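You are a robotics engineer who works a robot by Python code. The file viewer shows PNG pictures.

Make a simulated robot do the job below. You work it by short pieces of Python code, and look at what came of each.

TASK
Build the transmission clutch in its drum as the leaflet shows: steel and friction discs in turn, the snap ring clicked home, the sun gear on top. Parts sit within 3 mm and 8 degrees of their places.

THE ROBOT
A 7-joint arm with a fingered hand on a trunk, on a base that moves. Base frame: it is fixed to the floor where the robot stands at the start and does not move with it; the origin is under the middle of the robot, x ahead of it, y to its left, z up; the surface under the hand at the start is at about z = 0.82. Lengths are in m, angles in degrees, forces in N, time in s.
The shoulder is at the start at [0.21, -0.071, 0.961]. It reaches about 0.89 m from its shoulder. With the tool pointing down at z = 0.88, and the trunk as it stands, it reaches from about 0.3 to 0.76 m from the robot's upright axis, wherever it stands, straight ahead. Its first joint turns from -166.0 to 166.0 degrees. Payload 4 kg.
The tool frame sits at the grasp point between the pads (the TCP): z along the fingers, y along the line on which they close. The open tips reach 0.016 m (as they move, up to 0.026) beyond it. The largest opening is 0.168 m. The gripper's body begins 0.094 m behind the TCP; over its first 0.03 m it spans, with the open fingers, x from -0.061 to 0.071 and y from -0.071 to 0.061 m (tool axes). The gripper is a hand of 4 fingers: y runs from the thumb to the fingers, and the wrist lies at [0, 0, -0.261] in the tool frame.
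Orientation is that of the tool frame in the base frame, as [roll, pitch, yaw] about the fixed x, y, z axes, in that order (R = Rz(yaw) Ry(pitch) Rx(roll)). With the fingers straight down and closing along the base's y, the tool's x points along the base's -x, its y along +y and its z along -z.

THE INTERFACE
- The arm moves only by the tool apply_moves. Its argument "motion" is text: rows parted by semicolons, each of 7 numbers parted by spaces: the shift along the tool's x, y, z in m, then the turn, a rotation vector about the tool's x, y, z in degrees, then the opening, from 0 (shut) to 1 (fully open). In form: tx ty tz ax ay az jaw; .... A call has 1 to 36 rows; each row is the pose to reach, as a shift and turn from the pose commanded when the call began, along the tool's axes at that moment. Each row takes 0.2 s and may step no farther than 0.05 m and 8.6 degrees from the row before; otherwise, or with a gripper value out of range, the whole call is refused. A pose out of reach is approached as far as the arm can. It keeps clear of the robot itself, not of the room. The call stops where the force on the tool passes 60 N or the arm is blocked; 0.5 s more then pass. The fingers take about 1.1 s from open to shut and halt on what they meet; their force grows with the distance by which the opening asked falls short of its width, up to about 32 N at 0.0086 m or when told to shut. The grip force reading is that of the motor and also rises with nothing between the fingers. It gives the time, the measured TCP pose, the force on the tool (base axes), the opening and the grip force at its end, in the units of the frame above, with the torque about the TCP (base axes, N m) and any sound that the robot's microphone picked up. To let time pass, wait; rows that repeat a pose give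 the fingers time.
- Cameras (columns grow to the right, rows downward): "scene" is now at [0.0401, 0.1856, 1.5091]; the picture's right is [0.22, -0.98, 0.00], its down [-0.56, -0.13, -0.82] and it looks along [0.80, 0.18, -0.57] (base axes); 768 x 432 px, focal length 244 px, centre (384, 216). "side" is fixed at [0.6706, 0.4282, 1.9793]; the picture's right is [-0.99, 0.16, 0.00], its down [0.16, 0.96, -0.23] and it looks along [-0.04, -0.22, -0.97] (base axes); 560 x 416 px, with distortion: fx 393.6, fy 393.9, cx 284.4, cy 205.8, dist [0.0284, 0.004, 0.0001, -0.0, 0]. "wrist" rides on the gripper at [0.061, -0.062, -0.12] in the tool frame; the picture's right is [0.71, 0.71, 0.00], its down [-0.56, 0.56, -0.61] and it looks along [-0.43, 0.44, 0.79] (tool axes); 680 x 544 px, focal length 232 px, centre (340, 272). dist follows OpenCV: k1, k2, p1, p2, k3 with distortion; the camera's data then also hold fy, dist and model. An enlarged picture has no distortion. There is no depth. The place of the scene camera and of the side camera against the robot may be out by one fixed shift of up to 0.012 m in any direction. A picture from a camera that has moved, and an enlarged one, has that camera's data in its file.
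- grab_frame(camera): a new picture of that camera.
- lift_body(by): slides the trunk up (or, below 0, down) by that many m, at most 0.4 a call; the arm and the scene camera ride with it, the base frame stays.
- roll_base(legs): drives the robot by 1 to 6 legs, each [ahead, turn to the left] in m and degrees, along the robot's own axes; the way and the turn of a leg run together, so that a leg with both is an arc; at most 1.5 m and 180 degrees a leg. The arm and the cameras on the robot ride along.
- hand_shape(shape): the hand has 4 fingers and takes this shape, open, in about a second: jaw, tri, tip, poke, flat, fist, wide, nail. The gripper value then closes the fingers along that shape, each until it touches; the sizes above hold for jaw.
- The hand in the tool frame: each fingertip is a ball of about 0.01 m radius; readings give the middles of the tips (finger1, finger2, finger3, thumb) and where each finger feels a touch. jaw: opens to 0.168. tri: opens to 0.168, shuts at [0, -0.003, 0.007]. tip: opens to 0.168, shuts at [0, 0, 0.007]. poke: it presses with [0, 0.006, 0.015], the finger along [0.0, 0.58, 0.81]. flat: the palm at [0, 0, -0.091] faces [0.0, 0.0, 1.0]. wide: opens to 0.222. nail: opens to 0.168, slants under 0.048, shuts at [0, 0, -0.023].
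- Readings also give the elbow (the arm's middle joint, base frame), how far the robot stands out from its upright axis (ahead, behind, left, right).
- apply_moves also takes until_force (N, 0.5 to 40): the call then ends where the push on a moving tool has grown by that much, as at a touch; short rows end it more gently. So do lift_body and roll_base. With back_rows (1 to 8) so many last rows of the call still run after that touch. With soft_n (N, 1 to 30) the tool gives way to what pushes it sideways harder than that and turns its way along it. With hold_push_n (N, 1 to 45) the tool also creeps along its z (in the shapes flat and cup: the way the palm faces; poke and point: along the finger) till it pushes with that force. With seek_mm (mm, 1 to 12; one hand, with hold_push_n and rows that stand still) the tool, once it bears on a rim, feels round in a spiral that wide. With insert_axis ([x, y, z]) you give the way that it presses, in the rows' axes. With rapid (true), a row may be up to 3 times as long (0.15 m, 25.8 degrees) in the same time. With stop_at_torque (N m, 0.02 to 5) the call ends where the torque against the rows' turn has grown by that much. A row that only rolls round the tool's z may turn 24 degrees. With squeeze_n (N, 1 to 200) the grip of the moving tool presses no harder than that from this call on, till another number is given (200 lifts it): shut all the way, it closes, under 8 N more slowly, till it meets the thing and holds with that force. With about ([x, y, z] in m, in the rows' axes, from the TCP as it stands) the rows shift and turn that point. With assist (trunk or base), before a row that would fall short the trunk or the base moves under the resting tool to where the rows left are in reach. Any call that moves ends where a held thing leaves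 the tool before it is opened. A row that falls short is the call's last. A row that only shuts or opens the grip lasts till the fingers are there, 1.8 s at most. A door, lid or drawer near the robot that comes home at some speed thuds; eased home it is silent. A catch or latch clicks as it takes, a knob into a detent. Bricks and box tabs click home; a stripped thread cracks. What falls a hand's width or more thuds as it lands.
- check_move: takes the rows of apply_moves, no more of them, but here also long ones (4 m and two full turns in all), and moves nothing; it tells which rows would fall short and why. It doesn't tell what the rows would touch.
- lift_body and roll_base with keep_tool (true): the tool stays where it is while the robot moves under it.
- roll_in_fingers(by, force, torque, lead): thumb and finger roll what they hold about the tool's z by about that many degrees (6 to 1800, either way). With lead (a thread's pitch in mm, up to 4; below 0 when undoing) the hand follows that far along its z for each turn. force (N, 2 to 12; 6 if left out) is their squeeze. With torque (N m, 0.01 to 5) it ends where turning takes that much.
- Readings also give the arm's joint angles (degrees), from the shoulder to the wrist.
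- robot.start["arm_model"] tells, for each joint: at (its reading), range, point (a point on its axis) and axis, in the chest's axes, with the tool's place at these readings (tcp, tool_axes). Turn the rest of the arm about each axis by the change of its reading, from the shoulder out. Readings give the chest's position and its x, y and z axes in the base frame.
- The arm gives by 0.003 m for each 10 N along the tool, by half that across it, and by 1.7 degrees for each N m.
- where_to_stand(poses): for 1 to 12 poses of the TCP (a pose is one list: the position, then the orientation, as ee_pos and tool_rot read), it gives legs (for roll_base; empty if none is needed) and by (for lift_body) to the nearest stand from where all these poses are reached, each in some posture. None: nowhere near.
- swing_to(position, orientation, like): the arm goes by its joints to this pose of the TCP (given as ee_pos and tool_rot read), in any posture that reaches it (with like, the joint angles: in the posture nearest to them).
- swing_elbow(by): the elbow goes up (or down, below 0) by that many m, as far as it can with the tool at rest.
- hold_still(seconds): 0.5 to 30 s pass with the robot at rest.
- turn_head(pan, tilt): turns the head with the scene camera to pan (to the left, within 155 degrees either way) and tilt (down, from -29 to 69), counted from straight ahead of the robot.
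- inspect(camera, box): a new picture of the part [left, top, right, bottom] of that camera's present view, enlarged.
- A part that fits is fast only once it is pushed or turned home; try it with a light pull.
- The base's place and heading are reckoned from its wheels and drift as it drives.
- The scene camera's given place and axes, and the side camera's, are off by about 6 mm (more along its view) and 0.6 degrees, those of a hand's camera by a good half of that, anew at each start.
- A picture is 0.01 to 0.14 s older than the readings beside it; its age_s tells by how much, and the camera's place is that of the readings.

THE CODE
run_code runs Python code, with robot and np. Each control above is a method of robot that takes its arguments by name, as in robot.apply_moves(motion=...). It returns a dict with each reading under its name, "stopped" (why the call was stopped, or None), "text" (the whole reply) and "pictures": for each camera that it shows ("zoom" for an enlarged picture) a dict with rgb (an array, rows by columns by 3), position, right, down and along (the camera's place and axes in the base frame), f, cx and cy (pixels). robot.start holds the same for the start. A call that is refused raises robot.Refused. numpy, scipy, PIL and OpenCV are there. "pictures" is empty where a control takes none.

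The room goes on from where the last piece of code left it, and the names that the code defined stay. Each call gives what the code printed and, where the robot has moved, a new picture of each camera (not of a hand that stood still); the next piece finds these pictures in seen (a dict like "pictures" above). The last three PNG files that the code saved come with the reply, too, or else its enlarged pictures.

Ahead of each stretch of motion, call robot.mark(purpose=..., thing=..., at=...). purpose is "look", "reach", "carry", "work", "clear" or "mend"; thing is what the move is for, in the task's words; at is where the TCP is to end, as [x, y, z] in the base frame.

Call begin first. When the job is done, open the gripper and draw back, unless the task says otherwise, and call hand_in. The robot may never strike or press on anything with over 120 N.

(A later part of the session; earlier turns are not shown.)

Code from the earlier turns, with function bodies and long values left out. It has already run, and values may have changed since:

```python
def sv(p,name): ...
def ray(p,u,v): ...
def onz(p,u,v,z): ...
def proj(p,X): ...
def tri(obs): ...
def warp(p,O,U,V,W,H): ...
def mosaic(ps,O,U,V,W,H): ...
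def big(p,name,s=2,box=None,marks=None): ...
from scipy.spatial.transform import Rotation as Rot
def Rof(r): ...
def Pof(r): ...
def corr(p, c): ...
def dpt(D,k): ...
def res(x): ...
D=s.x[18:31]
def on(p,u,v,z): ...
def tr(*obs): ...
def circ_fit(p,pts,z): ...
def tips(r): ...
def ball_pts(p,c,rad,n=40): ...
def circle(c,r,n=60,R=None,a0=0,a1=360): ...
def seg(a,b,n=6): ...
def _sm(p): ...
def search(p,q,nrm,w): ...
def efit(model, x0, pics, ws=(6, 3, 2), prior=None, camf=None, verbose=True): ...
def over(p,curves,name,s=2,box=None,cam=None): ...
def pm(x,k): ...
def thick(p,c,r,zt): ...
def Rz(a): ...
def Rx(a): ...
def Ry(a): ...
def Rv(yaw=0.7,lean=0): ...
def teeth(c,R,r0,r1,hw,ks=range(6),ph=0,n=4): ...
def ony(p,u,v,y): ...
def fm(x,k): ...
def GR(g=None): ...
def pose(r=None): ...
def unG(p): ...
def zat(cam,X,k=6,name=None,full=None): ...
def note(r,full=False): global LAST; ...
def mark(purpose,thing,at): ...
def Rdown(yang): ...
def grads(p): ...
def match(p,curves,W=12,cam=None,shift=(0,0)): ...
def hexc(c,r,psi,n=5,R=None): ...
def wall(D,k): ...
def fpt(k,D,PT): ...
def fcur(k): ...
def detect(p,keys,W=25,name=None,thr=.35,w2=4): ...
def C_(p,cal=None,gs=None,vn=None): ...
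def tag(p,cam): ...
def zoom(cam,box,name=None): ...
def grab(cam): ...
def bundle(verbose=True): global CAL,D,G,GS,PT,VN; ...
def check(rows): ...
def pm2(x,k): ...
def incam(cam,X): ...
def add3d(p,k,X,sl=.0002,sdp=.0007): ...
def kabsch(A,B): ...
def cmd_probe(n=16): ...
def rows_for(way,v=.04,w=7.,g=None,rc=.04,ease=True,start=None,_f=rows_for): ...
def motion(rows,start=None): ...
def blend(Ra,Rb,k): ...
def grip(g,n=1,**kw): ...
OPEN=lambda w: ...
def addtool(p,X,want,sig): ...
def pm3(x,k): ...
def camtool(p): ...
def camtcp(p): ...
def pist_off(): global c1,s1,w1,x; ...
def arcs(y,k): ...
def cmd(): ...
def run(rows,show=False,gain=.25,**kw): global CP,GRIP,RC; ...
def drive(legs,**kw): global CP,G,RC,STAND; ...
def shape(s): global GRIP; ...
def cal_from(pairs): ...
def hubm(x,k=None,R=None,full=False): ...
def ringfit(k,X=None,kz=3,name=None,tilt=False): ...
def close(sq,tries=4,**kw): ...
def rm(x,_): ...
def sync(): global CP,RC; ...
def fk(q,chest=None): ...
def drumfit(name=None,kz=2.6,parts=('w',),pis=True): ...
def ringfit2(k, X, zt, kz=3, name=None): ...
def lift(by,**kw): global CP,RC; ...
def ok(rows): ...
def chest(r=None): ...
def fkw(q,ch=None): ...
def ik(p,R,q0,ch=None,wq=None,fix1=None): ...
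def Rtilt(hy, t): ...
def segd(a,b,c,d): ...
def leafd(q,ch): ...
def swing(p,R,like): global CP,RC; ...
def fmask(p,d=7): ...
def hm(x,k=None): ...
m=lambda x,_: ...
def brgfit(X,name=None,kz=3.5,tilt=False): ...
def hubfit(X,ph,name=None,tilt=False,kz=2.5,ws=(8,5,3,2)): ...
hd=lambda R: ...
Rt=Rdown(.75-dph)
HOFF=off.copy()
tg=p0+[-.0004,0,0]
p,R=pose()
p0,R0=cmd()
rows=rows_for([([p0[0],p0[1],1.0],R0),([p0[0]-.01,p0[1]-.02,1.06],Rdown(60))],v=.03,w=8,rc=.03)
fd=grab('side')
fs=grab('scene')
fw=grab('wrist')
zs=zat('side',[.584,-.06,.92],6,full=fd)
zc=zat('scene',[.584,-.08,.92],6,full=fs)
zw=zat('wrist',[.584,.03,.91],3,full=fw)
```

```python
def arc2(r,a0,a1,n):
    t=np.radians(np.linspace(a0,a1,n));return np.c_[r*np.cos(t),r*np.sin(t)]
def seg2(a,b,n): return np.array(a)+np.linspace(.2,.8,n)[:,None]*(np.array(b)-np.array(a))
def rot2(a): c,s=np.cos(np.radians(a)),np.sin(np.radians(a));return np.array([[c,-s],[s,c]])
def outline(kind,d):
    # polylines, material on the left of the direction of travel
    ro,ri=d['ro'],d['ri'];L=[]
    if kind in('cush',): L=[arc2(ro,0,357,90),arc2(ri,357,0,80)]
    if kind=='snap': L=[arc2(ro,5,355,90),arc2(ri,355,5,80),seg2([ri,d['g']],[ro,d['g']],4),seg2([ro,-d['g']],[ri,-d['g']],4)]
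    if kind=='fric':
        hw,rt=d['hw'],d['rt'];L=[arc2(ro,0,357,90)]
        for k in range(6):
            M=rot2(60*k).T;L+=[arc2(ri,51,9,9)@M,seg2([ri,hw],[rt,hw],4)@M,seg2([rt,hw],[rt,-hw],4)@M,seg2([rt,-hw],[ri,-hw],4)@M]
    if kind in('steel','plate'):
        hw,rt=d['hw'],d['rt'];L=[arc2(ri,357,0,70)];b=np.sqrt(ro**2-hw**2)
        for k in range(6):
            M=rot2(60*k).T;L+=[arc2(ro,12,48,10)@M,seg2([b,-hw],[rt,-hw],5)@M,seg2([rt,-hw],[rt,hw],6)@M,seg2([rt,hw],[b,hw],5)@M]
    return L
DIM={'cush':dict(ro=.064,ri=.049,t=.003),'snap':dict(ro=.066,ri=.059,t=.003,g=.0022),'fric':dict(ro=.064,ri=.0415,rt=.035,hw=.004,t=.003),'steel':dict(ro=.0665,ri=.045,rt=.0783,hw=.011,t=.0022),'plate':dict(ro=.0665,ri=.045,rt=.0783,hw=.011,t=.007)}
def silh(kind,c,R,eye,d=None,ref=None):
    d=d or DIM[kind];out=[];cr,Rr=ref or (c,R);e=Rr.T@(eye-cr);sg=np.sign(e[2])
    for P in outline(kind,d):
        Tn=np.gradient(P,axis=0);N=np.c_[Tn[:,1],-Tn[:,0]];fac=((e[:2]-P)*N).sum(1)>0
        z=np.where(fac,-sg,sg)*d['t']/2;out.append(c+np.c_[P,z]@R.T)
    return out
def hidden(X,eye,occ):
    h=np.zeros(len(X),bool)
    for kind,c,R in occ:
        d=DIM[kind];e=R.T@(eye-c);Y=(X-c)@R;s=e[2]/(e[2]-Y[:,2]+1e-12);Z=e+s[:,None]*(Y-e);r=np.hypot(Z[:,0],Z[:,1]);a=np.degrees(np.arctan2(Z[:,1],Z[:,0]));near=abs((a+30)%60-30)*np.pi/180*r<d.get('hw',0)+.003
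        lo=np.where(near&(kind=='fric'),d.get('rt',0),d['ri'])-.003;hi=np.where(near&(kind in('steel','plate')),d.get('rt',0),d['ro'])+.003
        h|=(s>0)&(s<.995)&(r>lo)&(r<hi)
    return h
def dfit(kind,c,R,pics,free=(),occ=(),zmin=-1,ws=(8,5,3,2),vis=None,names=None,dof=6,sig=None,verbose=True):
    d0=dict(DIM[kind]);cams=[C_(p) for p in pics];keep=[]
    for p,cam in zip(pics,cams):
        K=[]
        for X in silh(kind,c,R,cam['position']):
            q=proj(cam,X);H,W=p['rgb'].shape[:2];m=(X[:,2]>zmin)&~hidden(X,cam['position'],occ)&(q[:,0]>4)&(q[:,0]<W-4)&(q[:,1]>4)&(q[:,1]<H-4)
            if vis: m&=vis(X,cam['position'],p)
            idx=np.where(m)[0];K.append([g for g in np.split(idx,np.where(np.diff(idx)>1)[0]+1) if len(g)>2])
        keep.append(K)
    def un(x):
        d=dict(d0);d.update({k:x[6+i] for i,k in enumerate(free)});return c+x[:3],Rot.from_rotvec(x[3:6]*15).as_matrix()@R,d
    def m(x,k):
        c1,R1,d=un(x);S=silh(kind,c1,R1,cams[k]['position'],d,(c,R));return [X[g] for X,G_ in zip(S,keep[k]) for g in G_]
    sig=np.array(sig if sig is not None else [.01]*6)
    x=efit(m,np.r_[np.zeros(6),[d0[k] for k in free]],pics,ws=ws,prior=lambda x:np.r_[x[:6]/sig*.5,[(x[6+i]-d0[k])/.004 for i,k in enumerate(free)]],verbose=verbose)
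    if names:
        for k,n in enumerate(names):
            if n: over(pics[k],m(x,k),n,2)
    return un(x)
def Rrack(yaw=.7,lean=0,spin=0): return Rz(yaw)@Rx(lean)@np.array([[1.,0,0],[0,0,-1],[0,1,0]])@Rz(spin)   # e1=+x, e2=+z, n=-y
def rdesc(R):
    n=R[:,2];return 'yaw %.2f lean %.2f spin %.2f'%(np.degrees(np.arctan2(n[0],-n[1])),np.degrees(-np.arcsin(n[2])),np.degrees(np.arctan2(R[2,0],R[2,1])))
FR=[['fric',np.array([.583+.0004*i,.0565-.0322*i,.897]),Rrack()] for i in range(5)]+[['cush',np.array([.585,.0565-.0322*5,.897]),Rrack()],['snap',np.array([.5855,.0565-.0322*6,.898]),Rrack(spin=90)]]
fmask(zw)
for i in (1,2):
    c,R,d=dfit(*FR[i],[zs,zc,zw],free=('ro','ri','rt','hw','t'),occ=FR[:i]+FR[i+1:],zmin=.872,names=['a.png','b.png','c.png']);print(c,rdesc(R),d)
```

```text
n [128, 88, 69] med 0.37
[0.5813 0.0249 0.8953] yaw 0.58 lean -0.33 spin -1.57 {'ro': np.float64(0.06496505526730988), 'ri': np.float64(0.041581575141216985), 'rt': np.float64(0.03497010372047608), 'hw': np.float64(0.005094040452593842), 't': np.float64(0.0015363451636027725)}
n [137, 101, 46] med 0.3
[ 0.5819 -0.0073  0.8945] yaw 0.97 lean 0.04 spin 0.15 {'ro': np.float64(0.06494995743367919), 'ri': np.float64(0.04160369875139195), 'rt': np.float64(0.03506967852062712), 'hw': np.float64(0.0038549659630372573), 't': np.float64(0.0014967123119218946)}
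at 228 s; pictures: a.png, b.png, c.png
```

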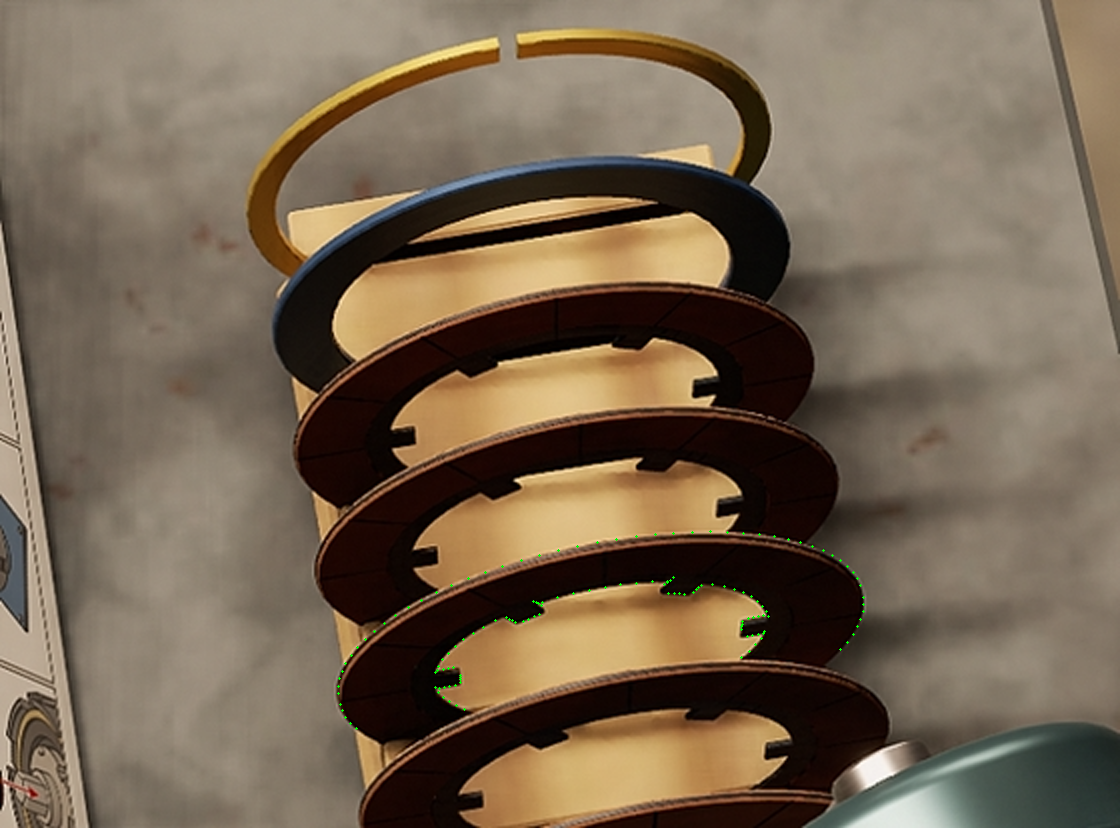

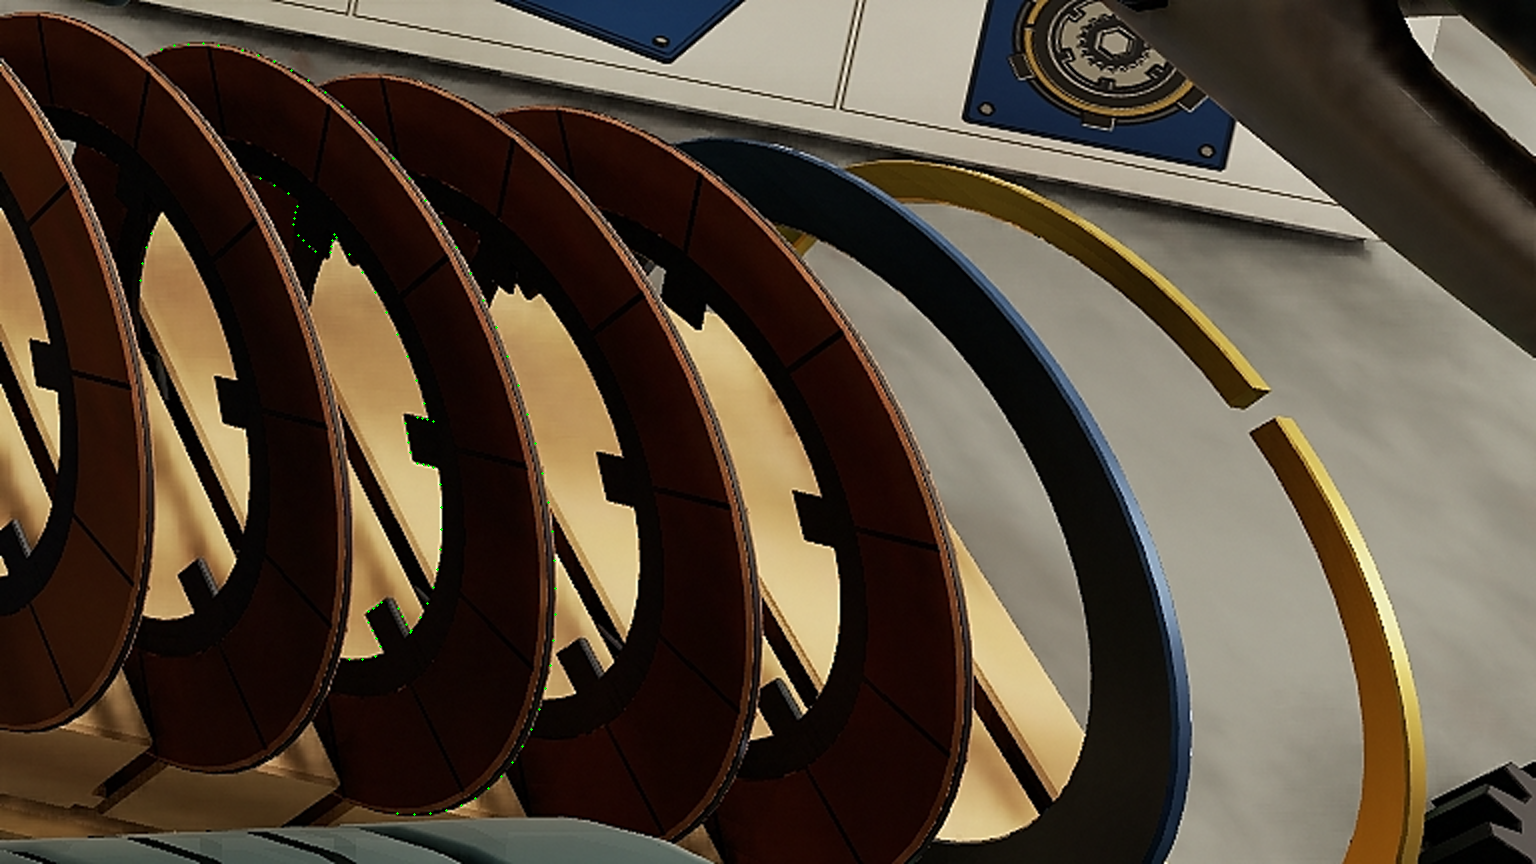

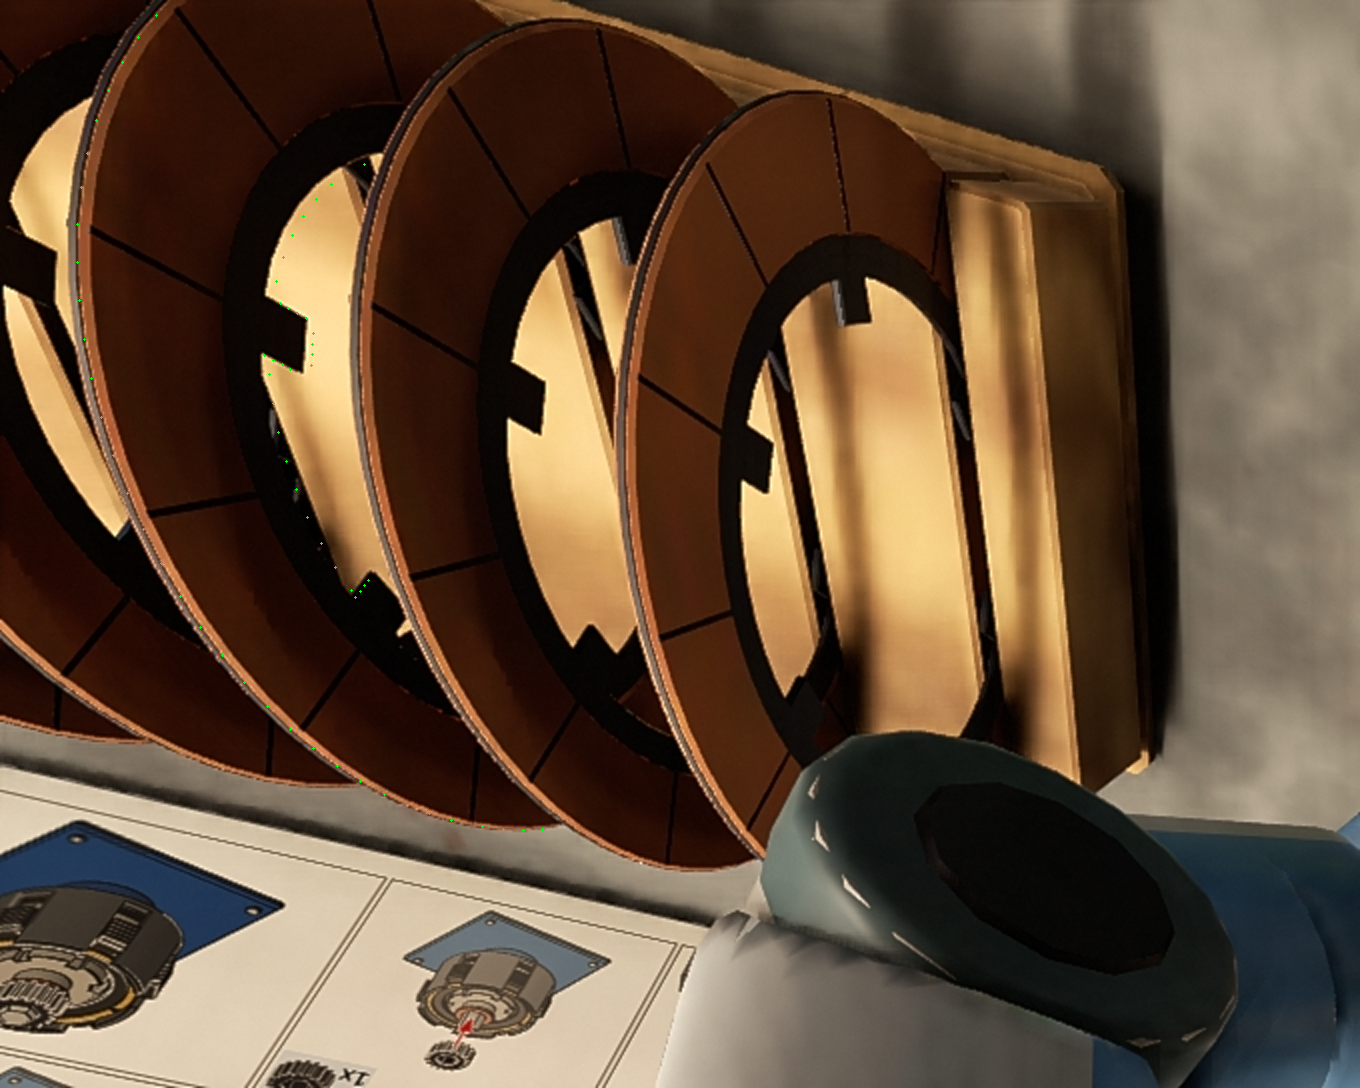

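```python
DIM['fric'].update(ro=.0648,ri=.0418,rt=.0351,hw=.0039,t=.002)
for i in (1,2,3,4):
    FR[i][1]=np.array([.5813+.0004*(i-1),.0249-.0322*(i-1),.8948])
FR[0][1]=np.array([.5809,.0571,.8948]);FR[5][1]=np.array([.583,-.1039,.8945]);FR[6][1]=np.array([.5834,-.136,.896]);DIM['cush'].update(ro=.0645,ri=.05)
for i in (1,2,3,4):
    c,R,d=dfit(*FR[i],[zs,zc],occ=FR[:i]+FR[i+1:],zmin=.872,ws=(4,3,2));print(i,c,rdesc(R));FR[i][1:]=c,R
M=[[],[]]
for i in (5,6):
    c,R,d=dfit(*FR[i],[zs,zc],free=('ro','ri','t'),occ=FR[:i]+FR[i+1:],zmin=.872,ws=(10,6,3,2),sig=[.01]*4+[.0001,.01] if i==5 else None);print(i,c,rdesc(R),{k:round(float(v),4) for k,v in d.items()});FR[i][1:]=c,R;DIM[FR[i][0]].update(d)
    for k,p in enumerate((zs,zc)): M[k]+=silh(*FR[i],C_(p)['position'])
over(zs,M[0],'a.png',2);over(zc,M[1],'b.png',2)
```

```text
n [124, 91] med 0.41
1 [0.5814 0.0247 0.8947] yaw 0.73 lean -0.18 spin -0.19
n [135, 97] med 0.39
2 [ 0.582  -0.0076  0.8943] yaw 0.87 lean -0.04 spin -0.18
n [133, 84] med 0.42
3 [ 0.5824 -0.0397  0.8943] yaw 0.89 lean -0.03 spin -0.09
n [122, 76] med 0.4
4 [ 0.5828 -0.072   0.8943] yaw 0.85 lean -0.30 spin -0.09
n [94, 70] med 0.25
5 [ 0.5833 -0.1032  0.895 ] yaw 0.91 lean -0.68 spin -0.01 {'ro': 0.065, 'ri': 0.0503, 't': 0.0005}
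n [112, 66] med 0.26
6 [ 0.5838 -0.1349  0.8957] yaw 1.06 lean -0.04 spin 90.04 {'ro': 0.0664, 'ri': 0.0593, 't': -0.0, 'g': 0.0022}
at 228 s; pictures: a.png, b.png
```

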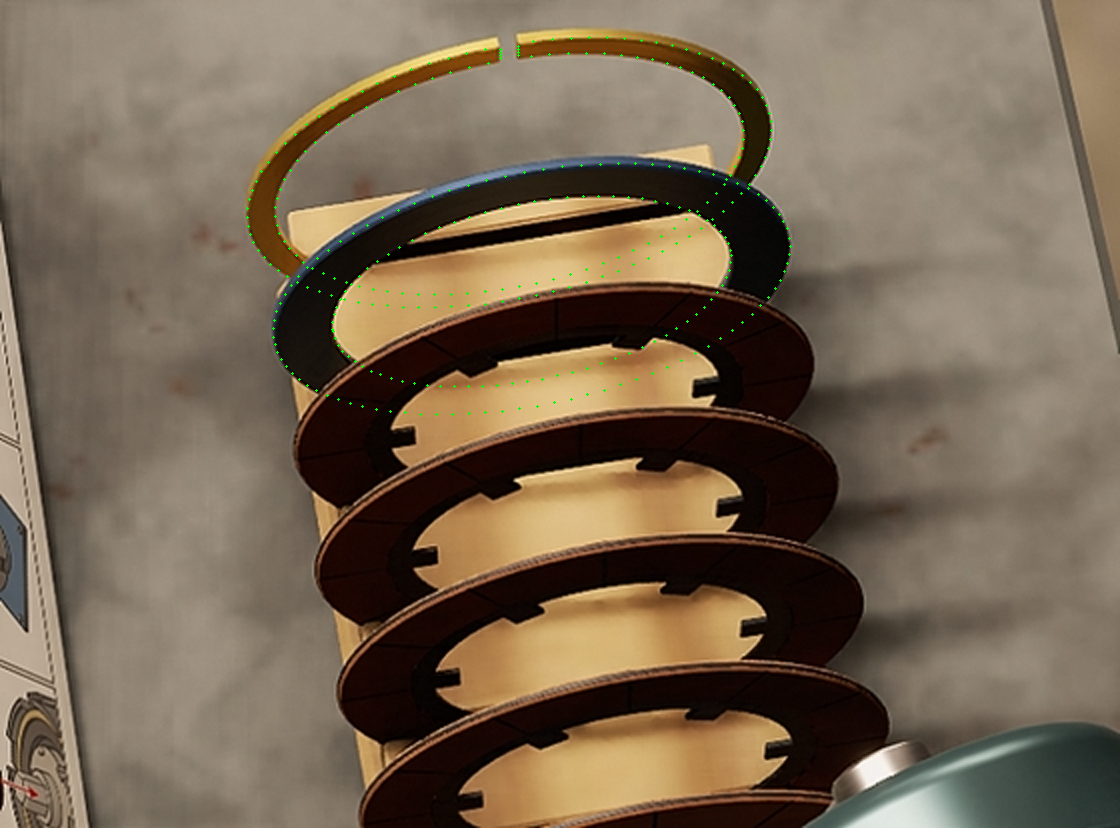

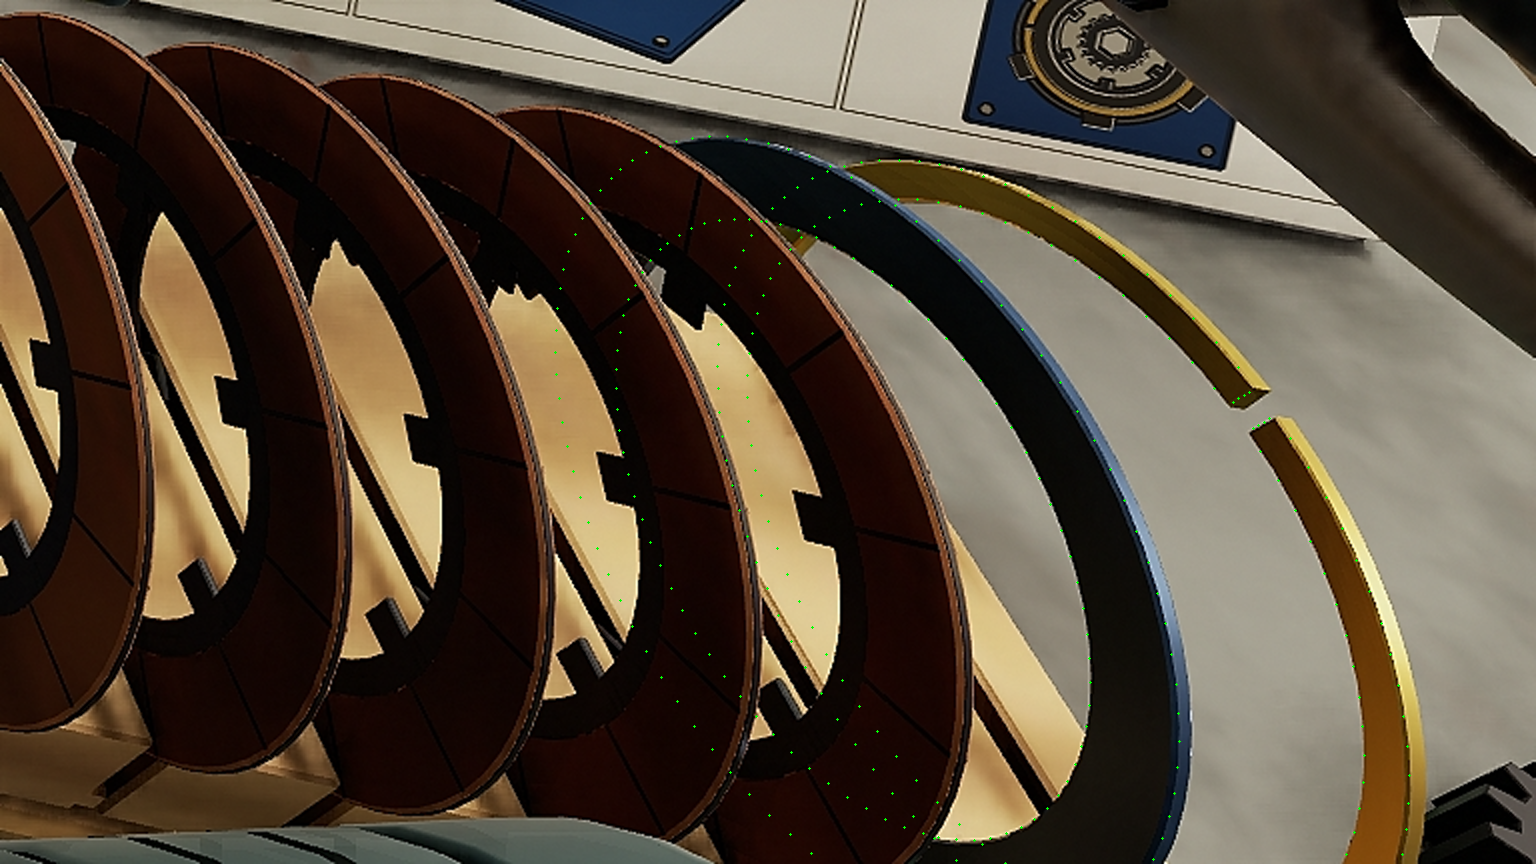

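```python
ST=[['steel',np.array([.5768-.0004*i,.4415+.0322*i,.904]),Rrack()] for i in range(5)]+[['plate',np.array([.5748,.4415+.0322*5,.904]),Rrack()]]
zs2=zat('side',[.576,.52,.92],5.2,full=fd);zc2=zat('scene',[.576,.52,.92],5,full=fs);zw2=fmask(zat('wrist',[.576,.5,.93],3,full=fw))
over(zs2,sum([silh(*s,C_(zs2)['position']) for s in ST],[]),'a.png',2);over(zc2,sum([silh(*s,C_(zc2)['position']) for s in (ST[0],ST[5])],[]),'b.png',2);big(zw2,'c.png',2)
```

```text
at 228 s; pictures: a.png, b.png, c.png
```

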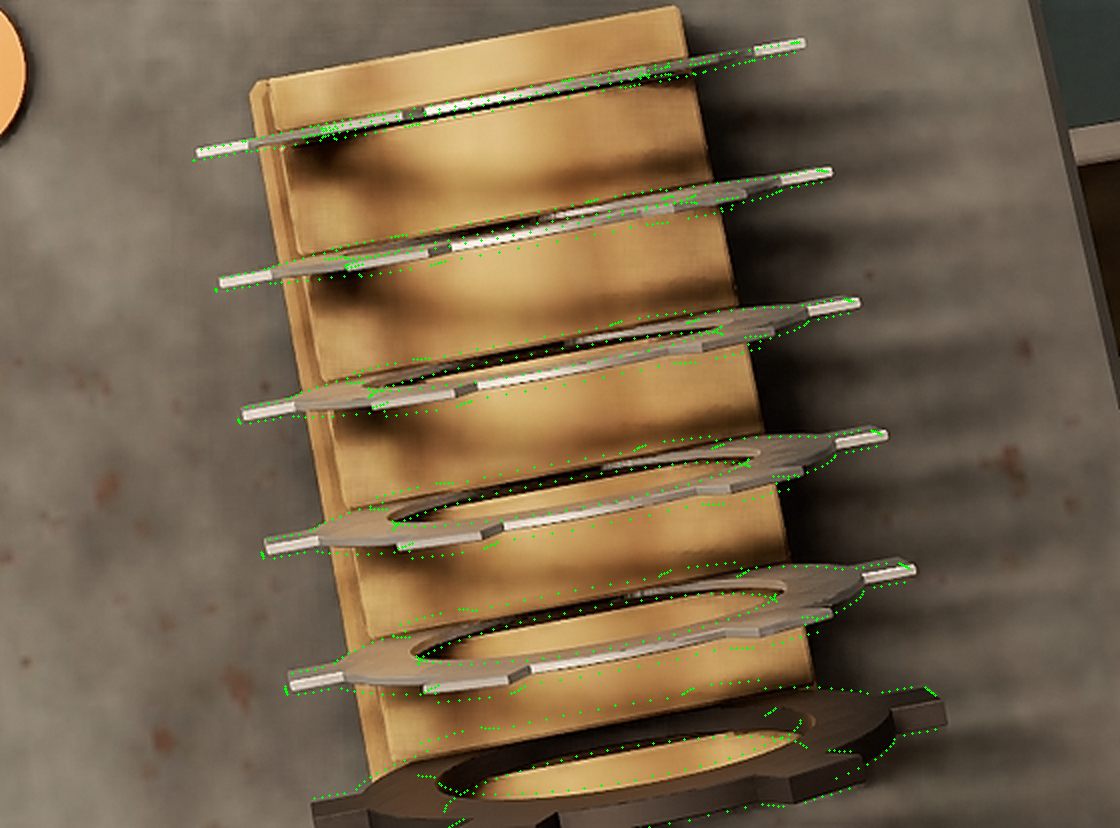

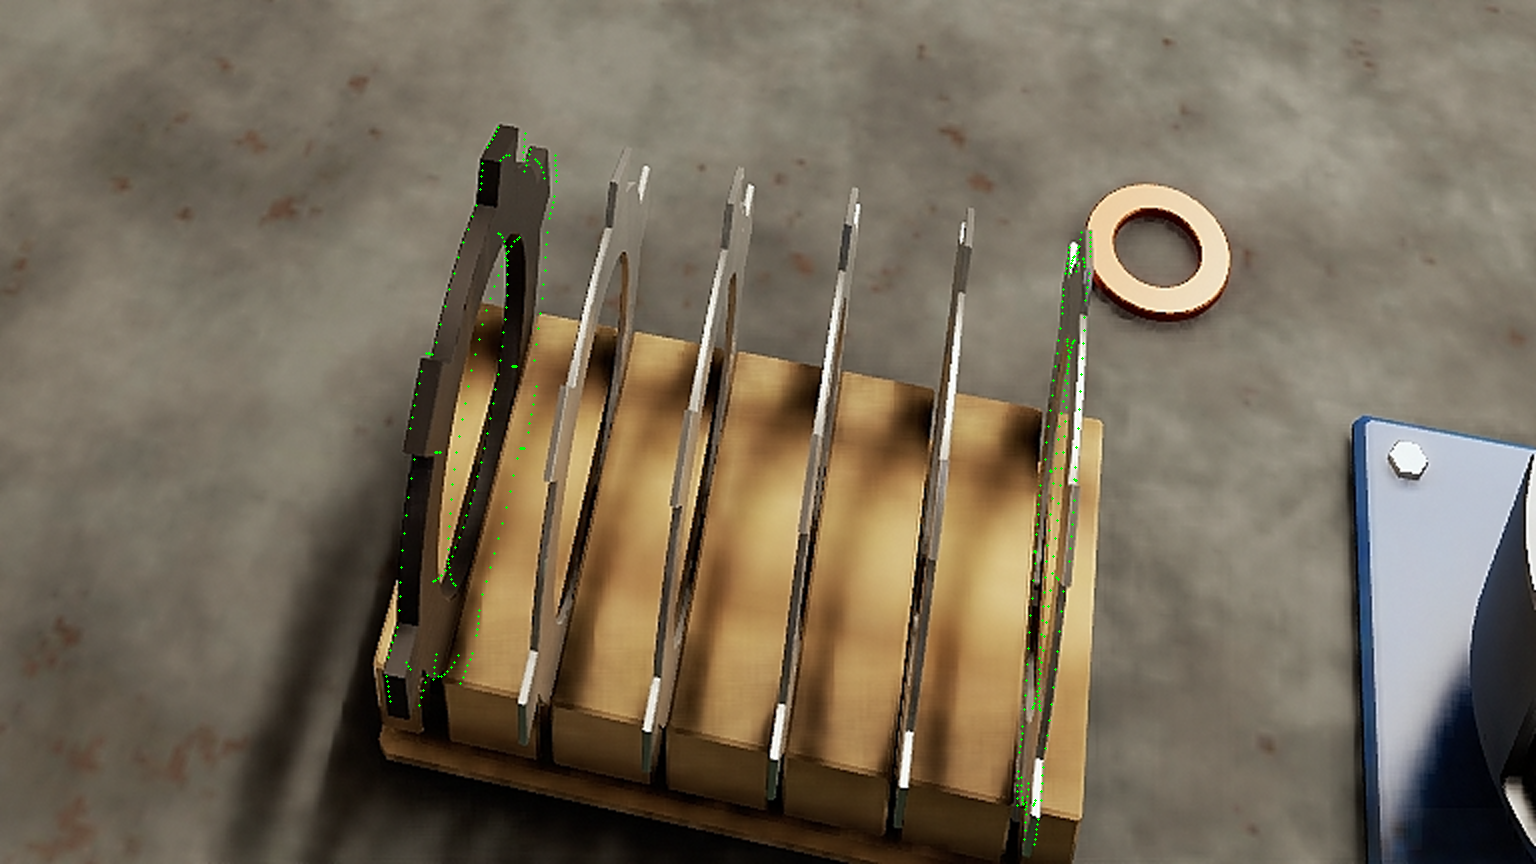

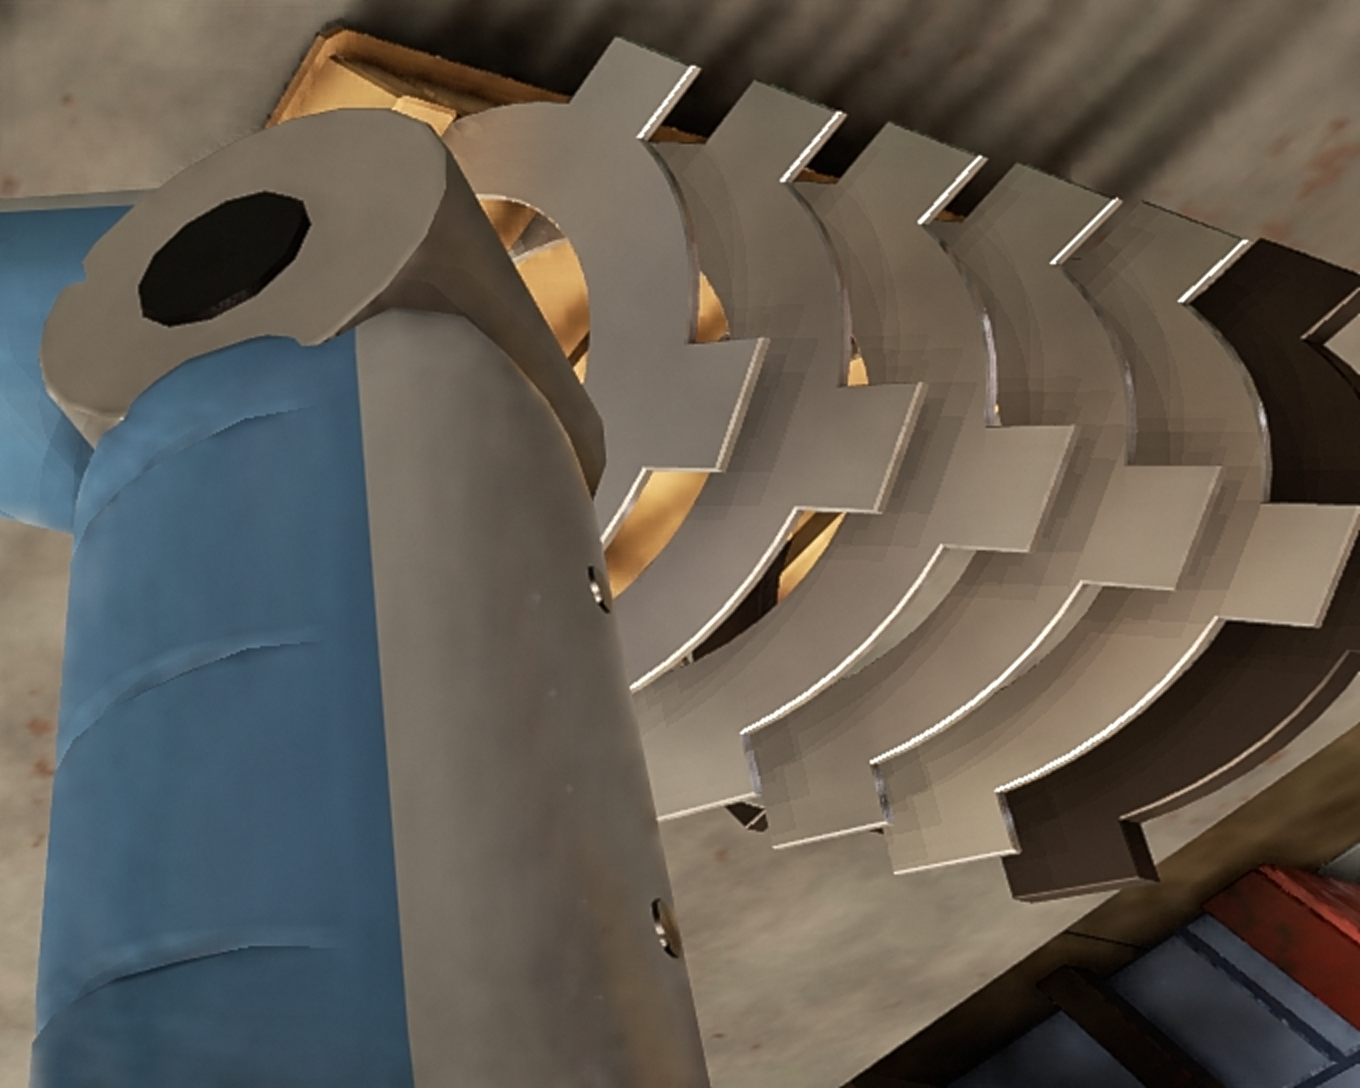

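```python
DIM['cush'].update(ro=.0648,ri=.0503,t=.0025);DIM['snap'].update(ro=.0662,ri=.0593,t=.003)
FR[0][1:]=np.array([.5811,.0569,.8945]),Rrack(.85)
for i in range(1,7): FR[i][1:]=np.array([.5811+.00044*i,.0569-.03222*i,.8945+(.0012 if i==6 else 0)]),Rrack(.85,spin=90*(i==6))
for i in range(6): ST[i][1]=ST[i][1]+[-.0004,-.0003,0]
def vw(X,eye,p):
    q=proj(C_(p),X);return (q[:,0]>320)|((q[:,1]<100)&(q[:,0]>240)) if p['cam']=='wrist' else np.ones(len(X),bool)
for i in range(5):
    c,R,d=dfit(*ST[i],[zw2],free=('ro','rt','hw') if i<3 else (),occ=ST[:i]+ST[i+1:],zmin=.87,ws=(8,5,3,2),vis=vw,sig=[.003,.0005,.003,.001,.001,.001],names=['c.png'] if i==1 else None);print(i,c,rdesc(R),{k:round(float(v),4) for k,v in d.items()})
for i in range(6):
    c,R,d=dfit(*ST[i],[zs2,zc2],free=('ro','ri','rt','t') if i>3 else (),occ=ST[:i]+ST[i+1:],zmin=.87,ws=(4,3,2),sig=[.003,.003,.003,.001,.001,.001],names=['a.png','b.png'] if i==5 else None);print(i,c,rdesc(R),{k:round(float(v),4) for k,v in d.items()})
```

```text
n [46] med 0.23
0 [0.5734 0.4413 0.9039] yaw 0.46 lean 0.17 spin -1.22 {'ro': 0.064, 'ri': 0.045, 'rt': 0.0766, 'hw': 0.0106, 't': 0.0022}
n [52] med 0.25
1 [0.5752 0.4735 0.9042] yaw 0.73 lean 1.32 spin -0.09 {'ro': 0.0676, 'ri': 0.045, 'rt': 0.0789, 'hw': 0.0109, 't': 0.0022}
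n [65] med 0.22
2 [0.5733 0.5057 0.9066] yaw 1.94 lean 2.17 spin -0.31 {'ro': 0.0649, 'ri': 0.045, 'rt': 0.0775, 'hw': 0.0109, 't': 0.0022}
n [59] med 0.24
3 [0.5737 0.5367 0.9032] yaw 0.63 lean -1.23 spin -0.63 {'ro': 0.0665, 'ri': 0.045, 'rt': 0.0783, 'hw': 0.011, 't': 0.0022}
n [65] med 0.25
4 [0.5728 0.5688 0.9042] yaw 1.45 lean -1.70 spin -0.56 {'ro': 0.0665, 'ri': 0.045, 'rt': 0.0783, 'hw': 0.011, 't': 0.0022}
n [143, 140] med 0.27
0 [0.5826 0.4411 0.8917] yaw 0.84 lean 0.94 spin 0.11 {'ro': 0.0665, 'ri': 0.045, 'rt': 0.0783, 'hw': 0.011, 't': 0.0022}
n [147, 142] med 0.52
1 [0.5761 0.4737 0.8957] yaw 0.80 lean 1.19 spin 0.99 {'ro': 0.0665, 'ri': 0.045, 'rt': 0.0783, 'hw': 0.011, 't': 0.0022}
n [136, 150] med 0.53
2 [0.5747 0.506  0.9014] yaw 0.67 lean 1.46 spin -0.96 {'ro': 0.0665, 'ri': 0.045, 'rt': 0.0783, 'hw': 0.011, 't': 0.0022}
n [144, 139] med 0.53
3 [0.5744 0.5379 0.9012] yaw 0.70 lean 1.11 spin -1.08 {'ro': 0.0665, 'ri': 0.045, 'rt': 0.0783, 'hw': 0.011, 't': 0.0022}
n [128, 143] med 0.52
4 [0.5745 0.5696 0.9037] yaw 0.74 lean 0.61 spin 0.31 {'ro': 0.0663, 'ri': 0.0456, 'rt': 0.0778, 'hw': 0.011, 't': 0.0009}
n [96, 137] med 0.4
5 [0.5736 0.6032 0.9034] yaw 0.87 lean -0.21 spin -0.25 {'ro': 0.0654, 'ri': 0.0471, 'rt': 0.0778, 'hw': 0.011, 't': 0.0067}
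at 228 s; pictures: c.png, a.png, b.png
```

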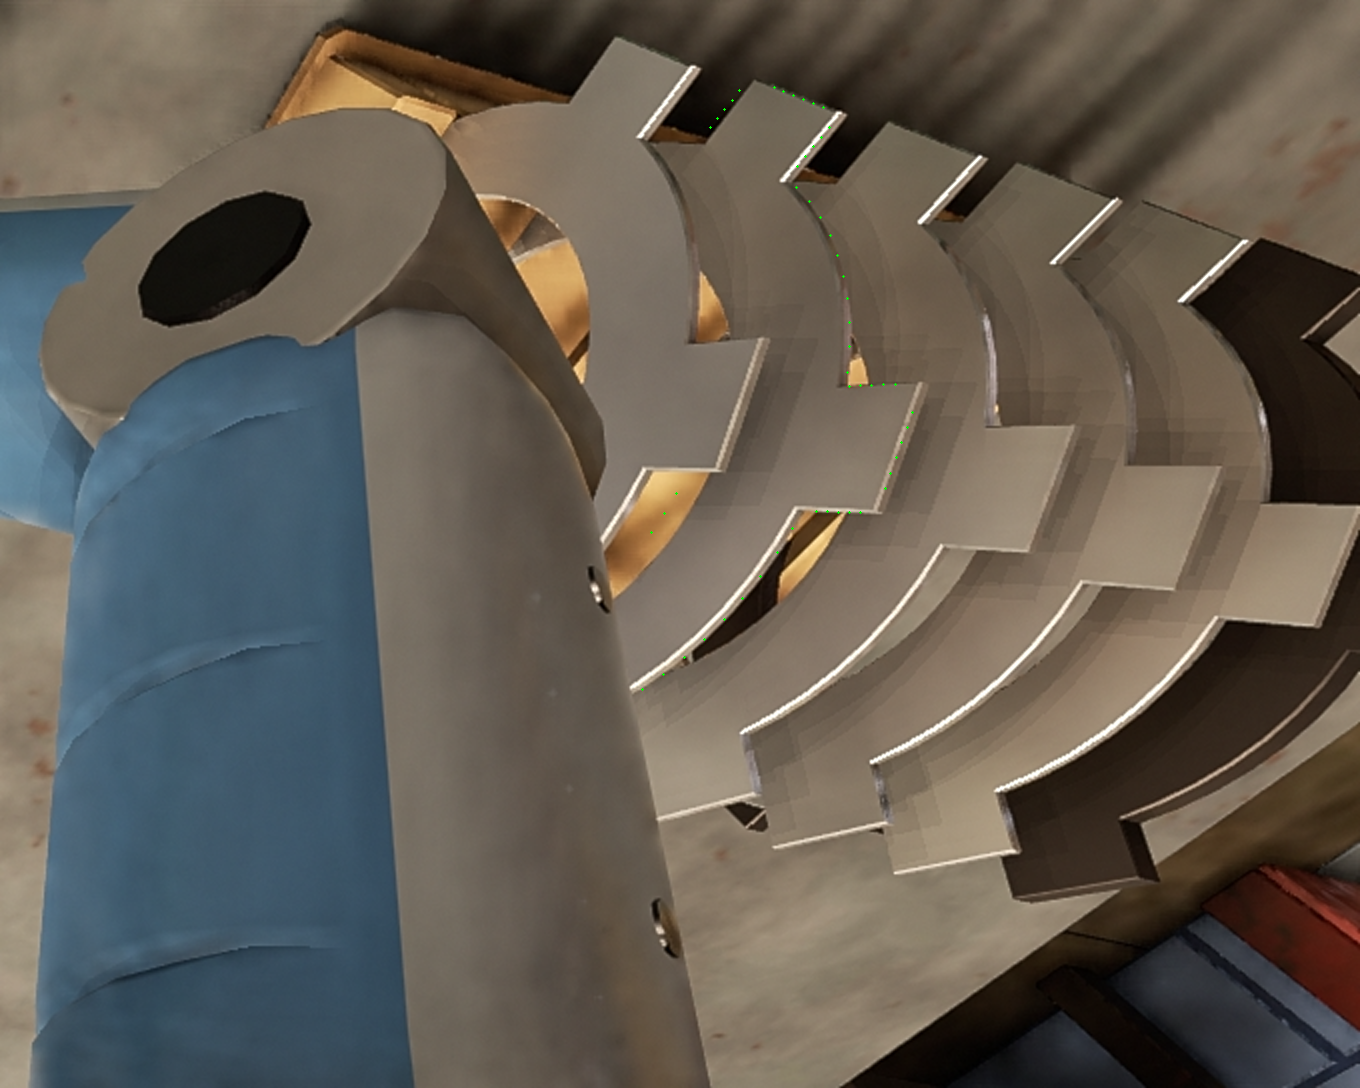

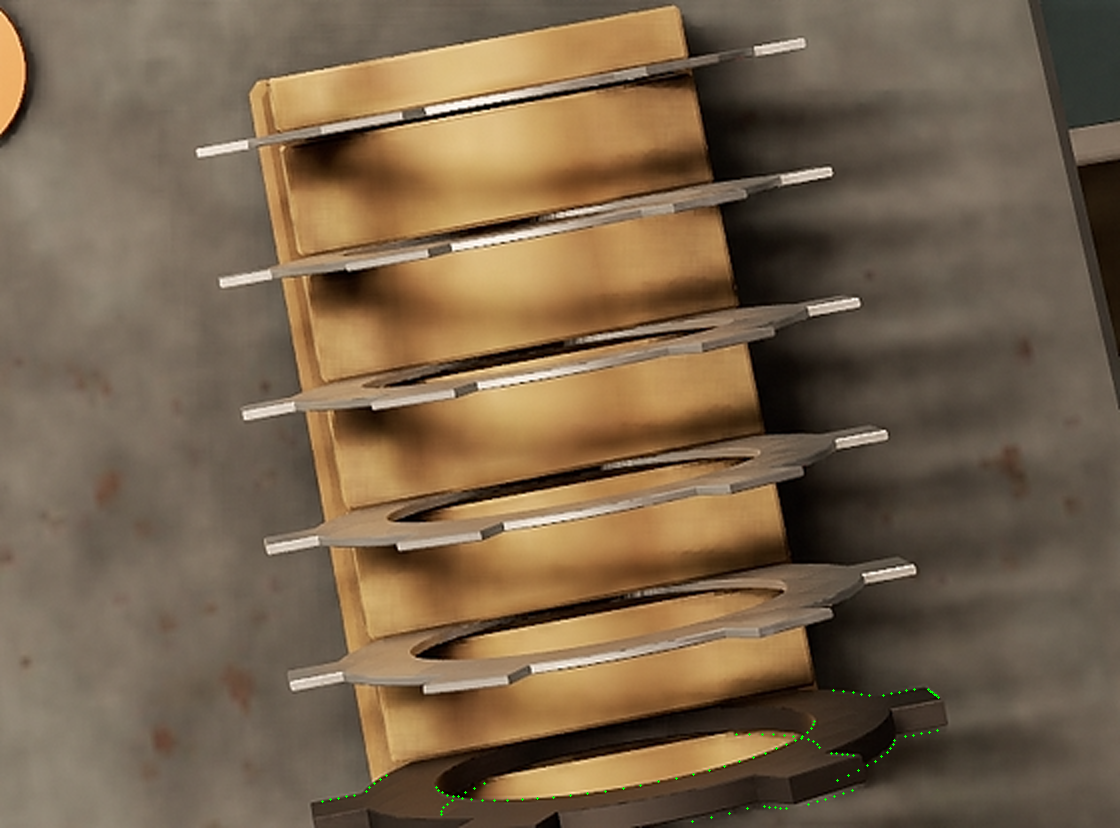

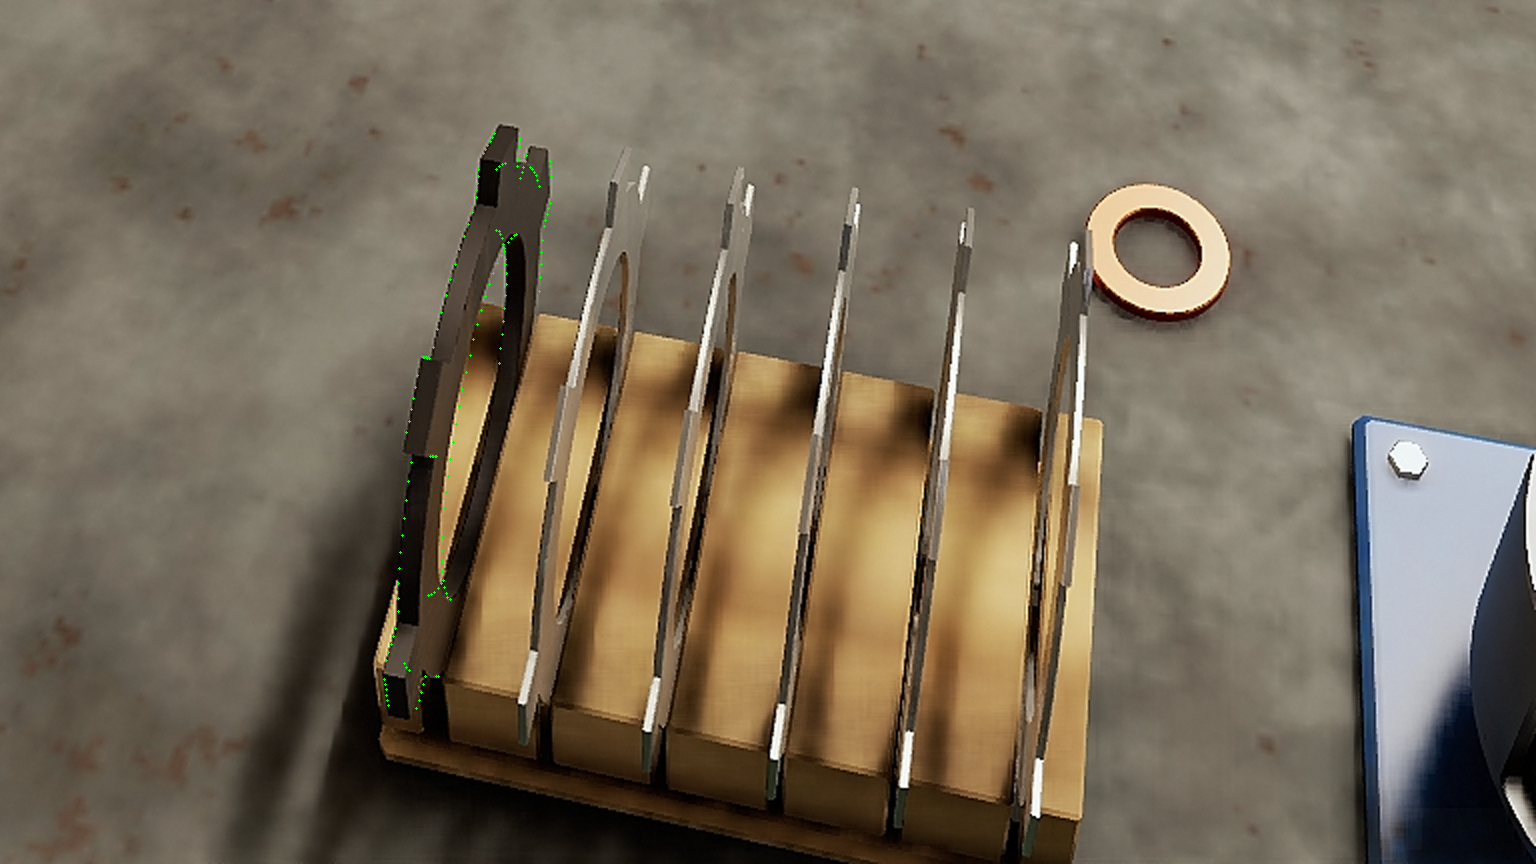

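```python
DIM['steel'].update(ro=.0655,ri=.0468,rt=.0779,hw=.0109);DIM['plate'].update(ro=.0655,ri=.047,rt=.0779,hw=.0109,t=.0068)
for i in range(6): ST[i][1:]=np.array([.5758-.00044*i,.4413+.0322*i+.0009*(i==5),.9035]),Rrack(.8)
z1=zoom('wrist',[330,160,500,296]);big(z1,'a.png',2)
z2=zoom('wrist',[310,260,480,396]);big(z2,'b.png',2)
p,R=pose();z3=zat('scene',p+[0,0,.03],6,full=fs);big(z3,'c.png',2)
```

```text
at 228 s; pictures: a.png, b.png, c.png
```

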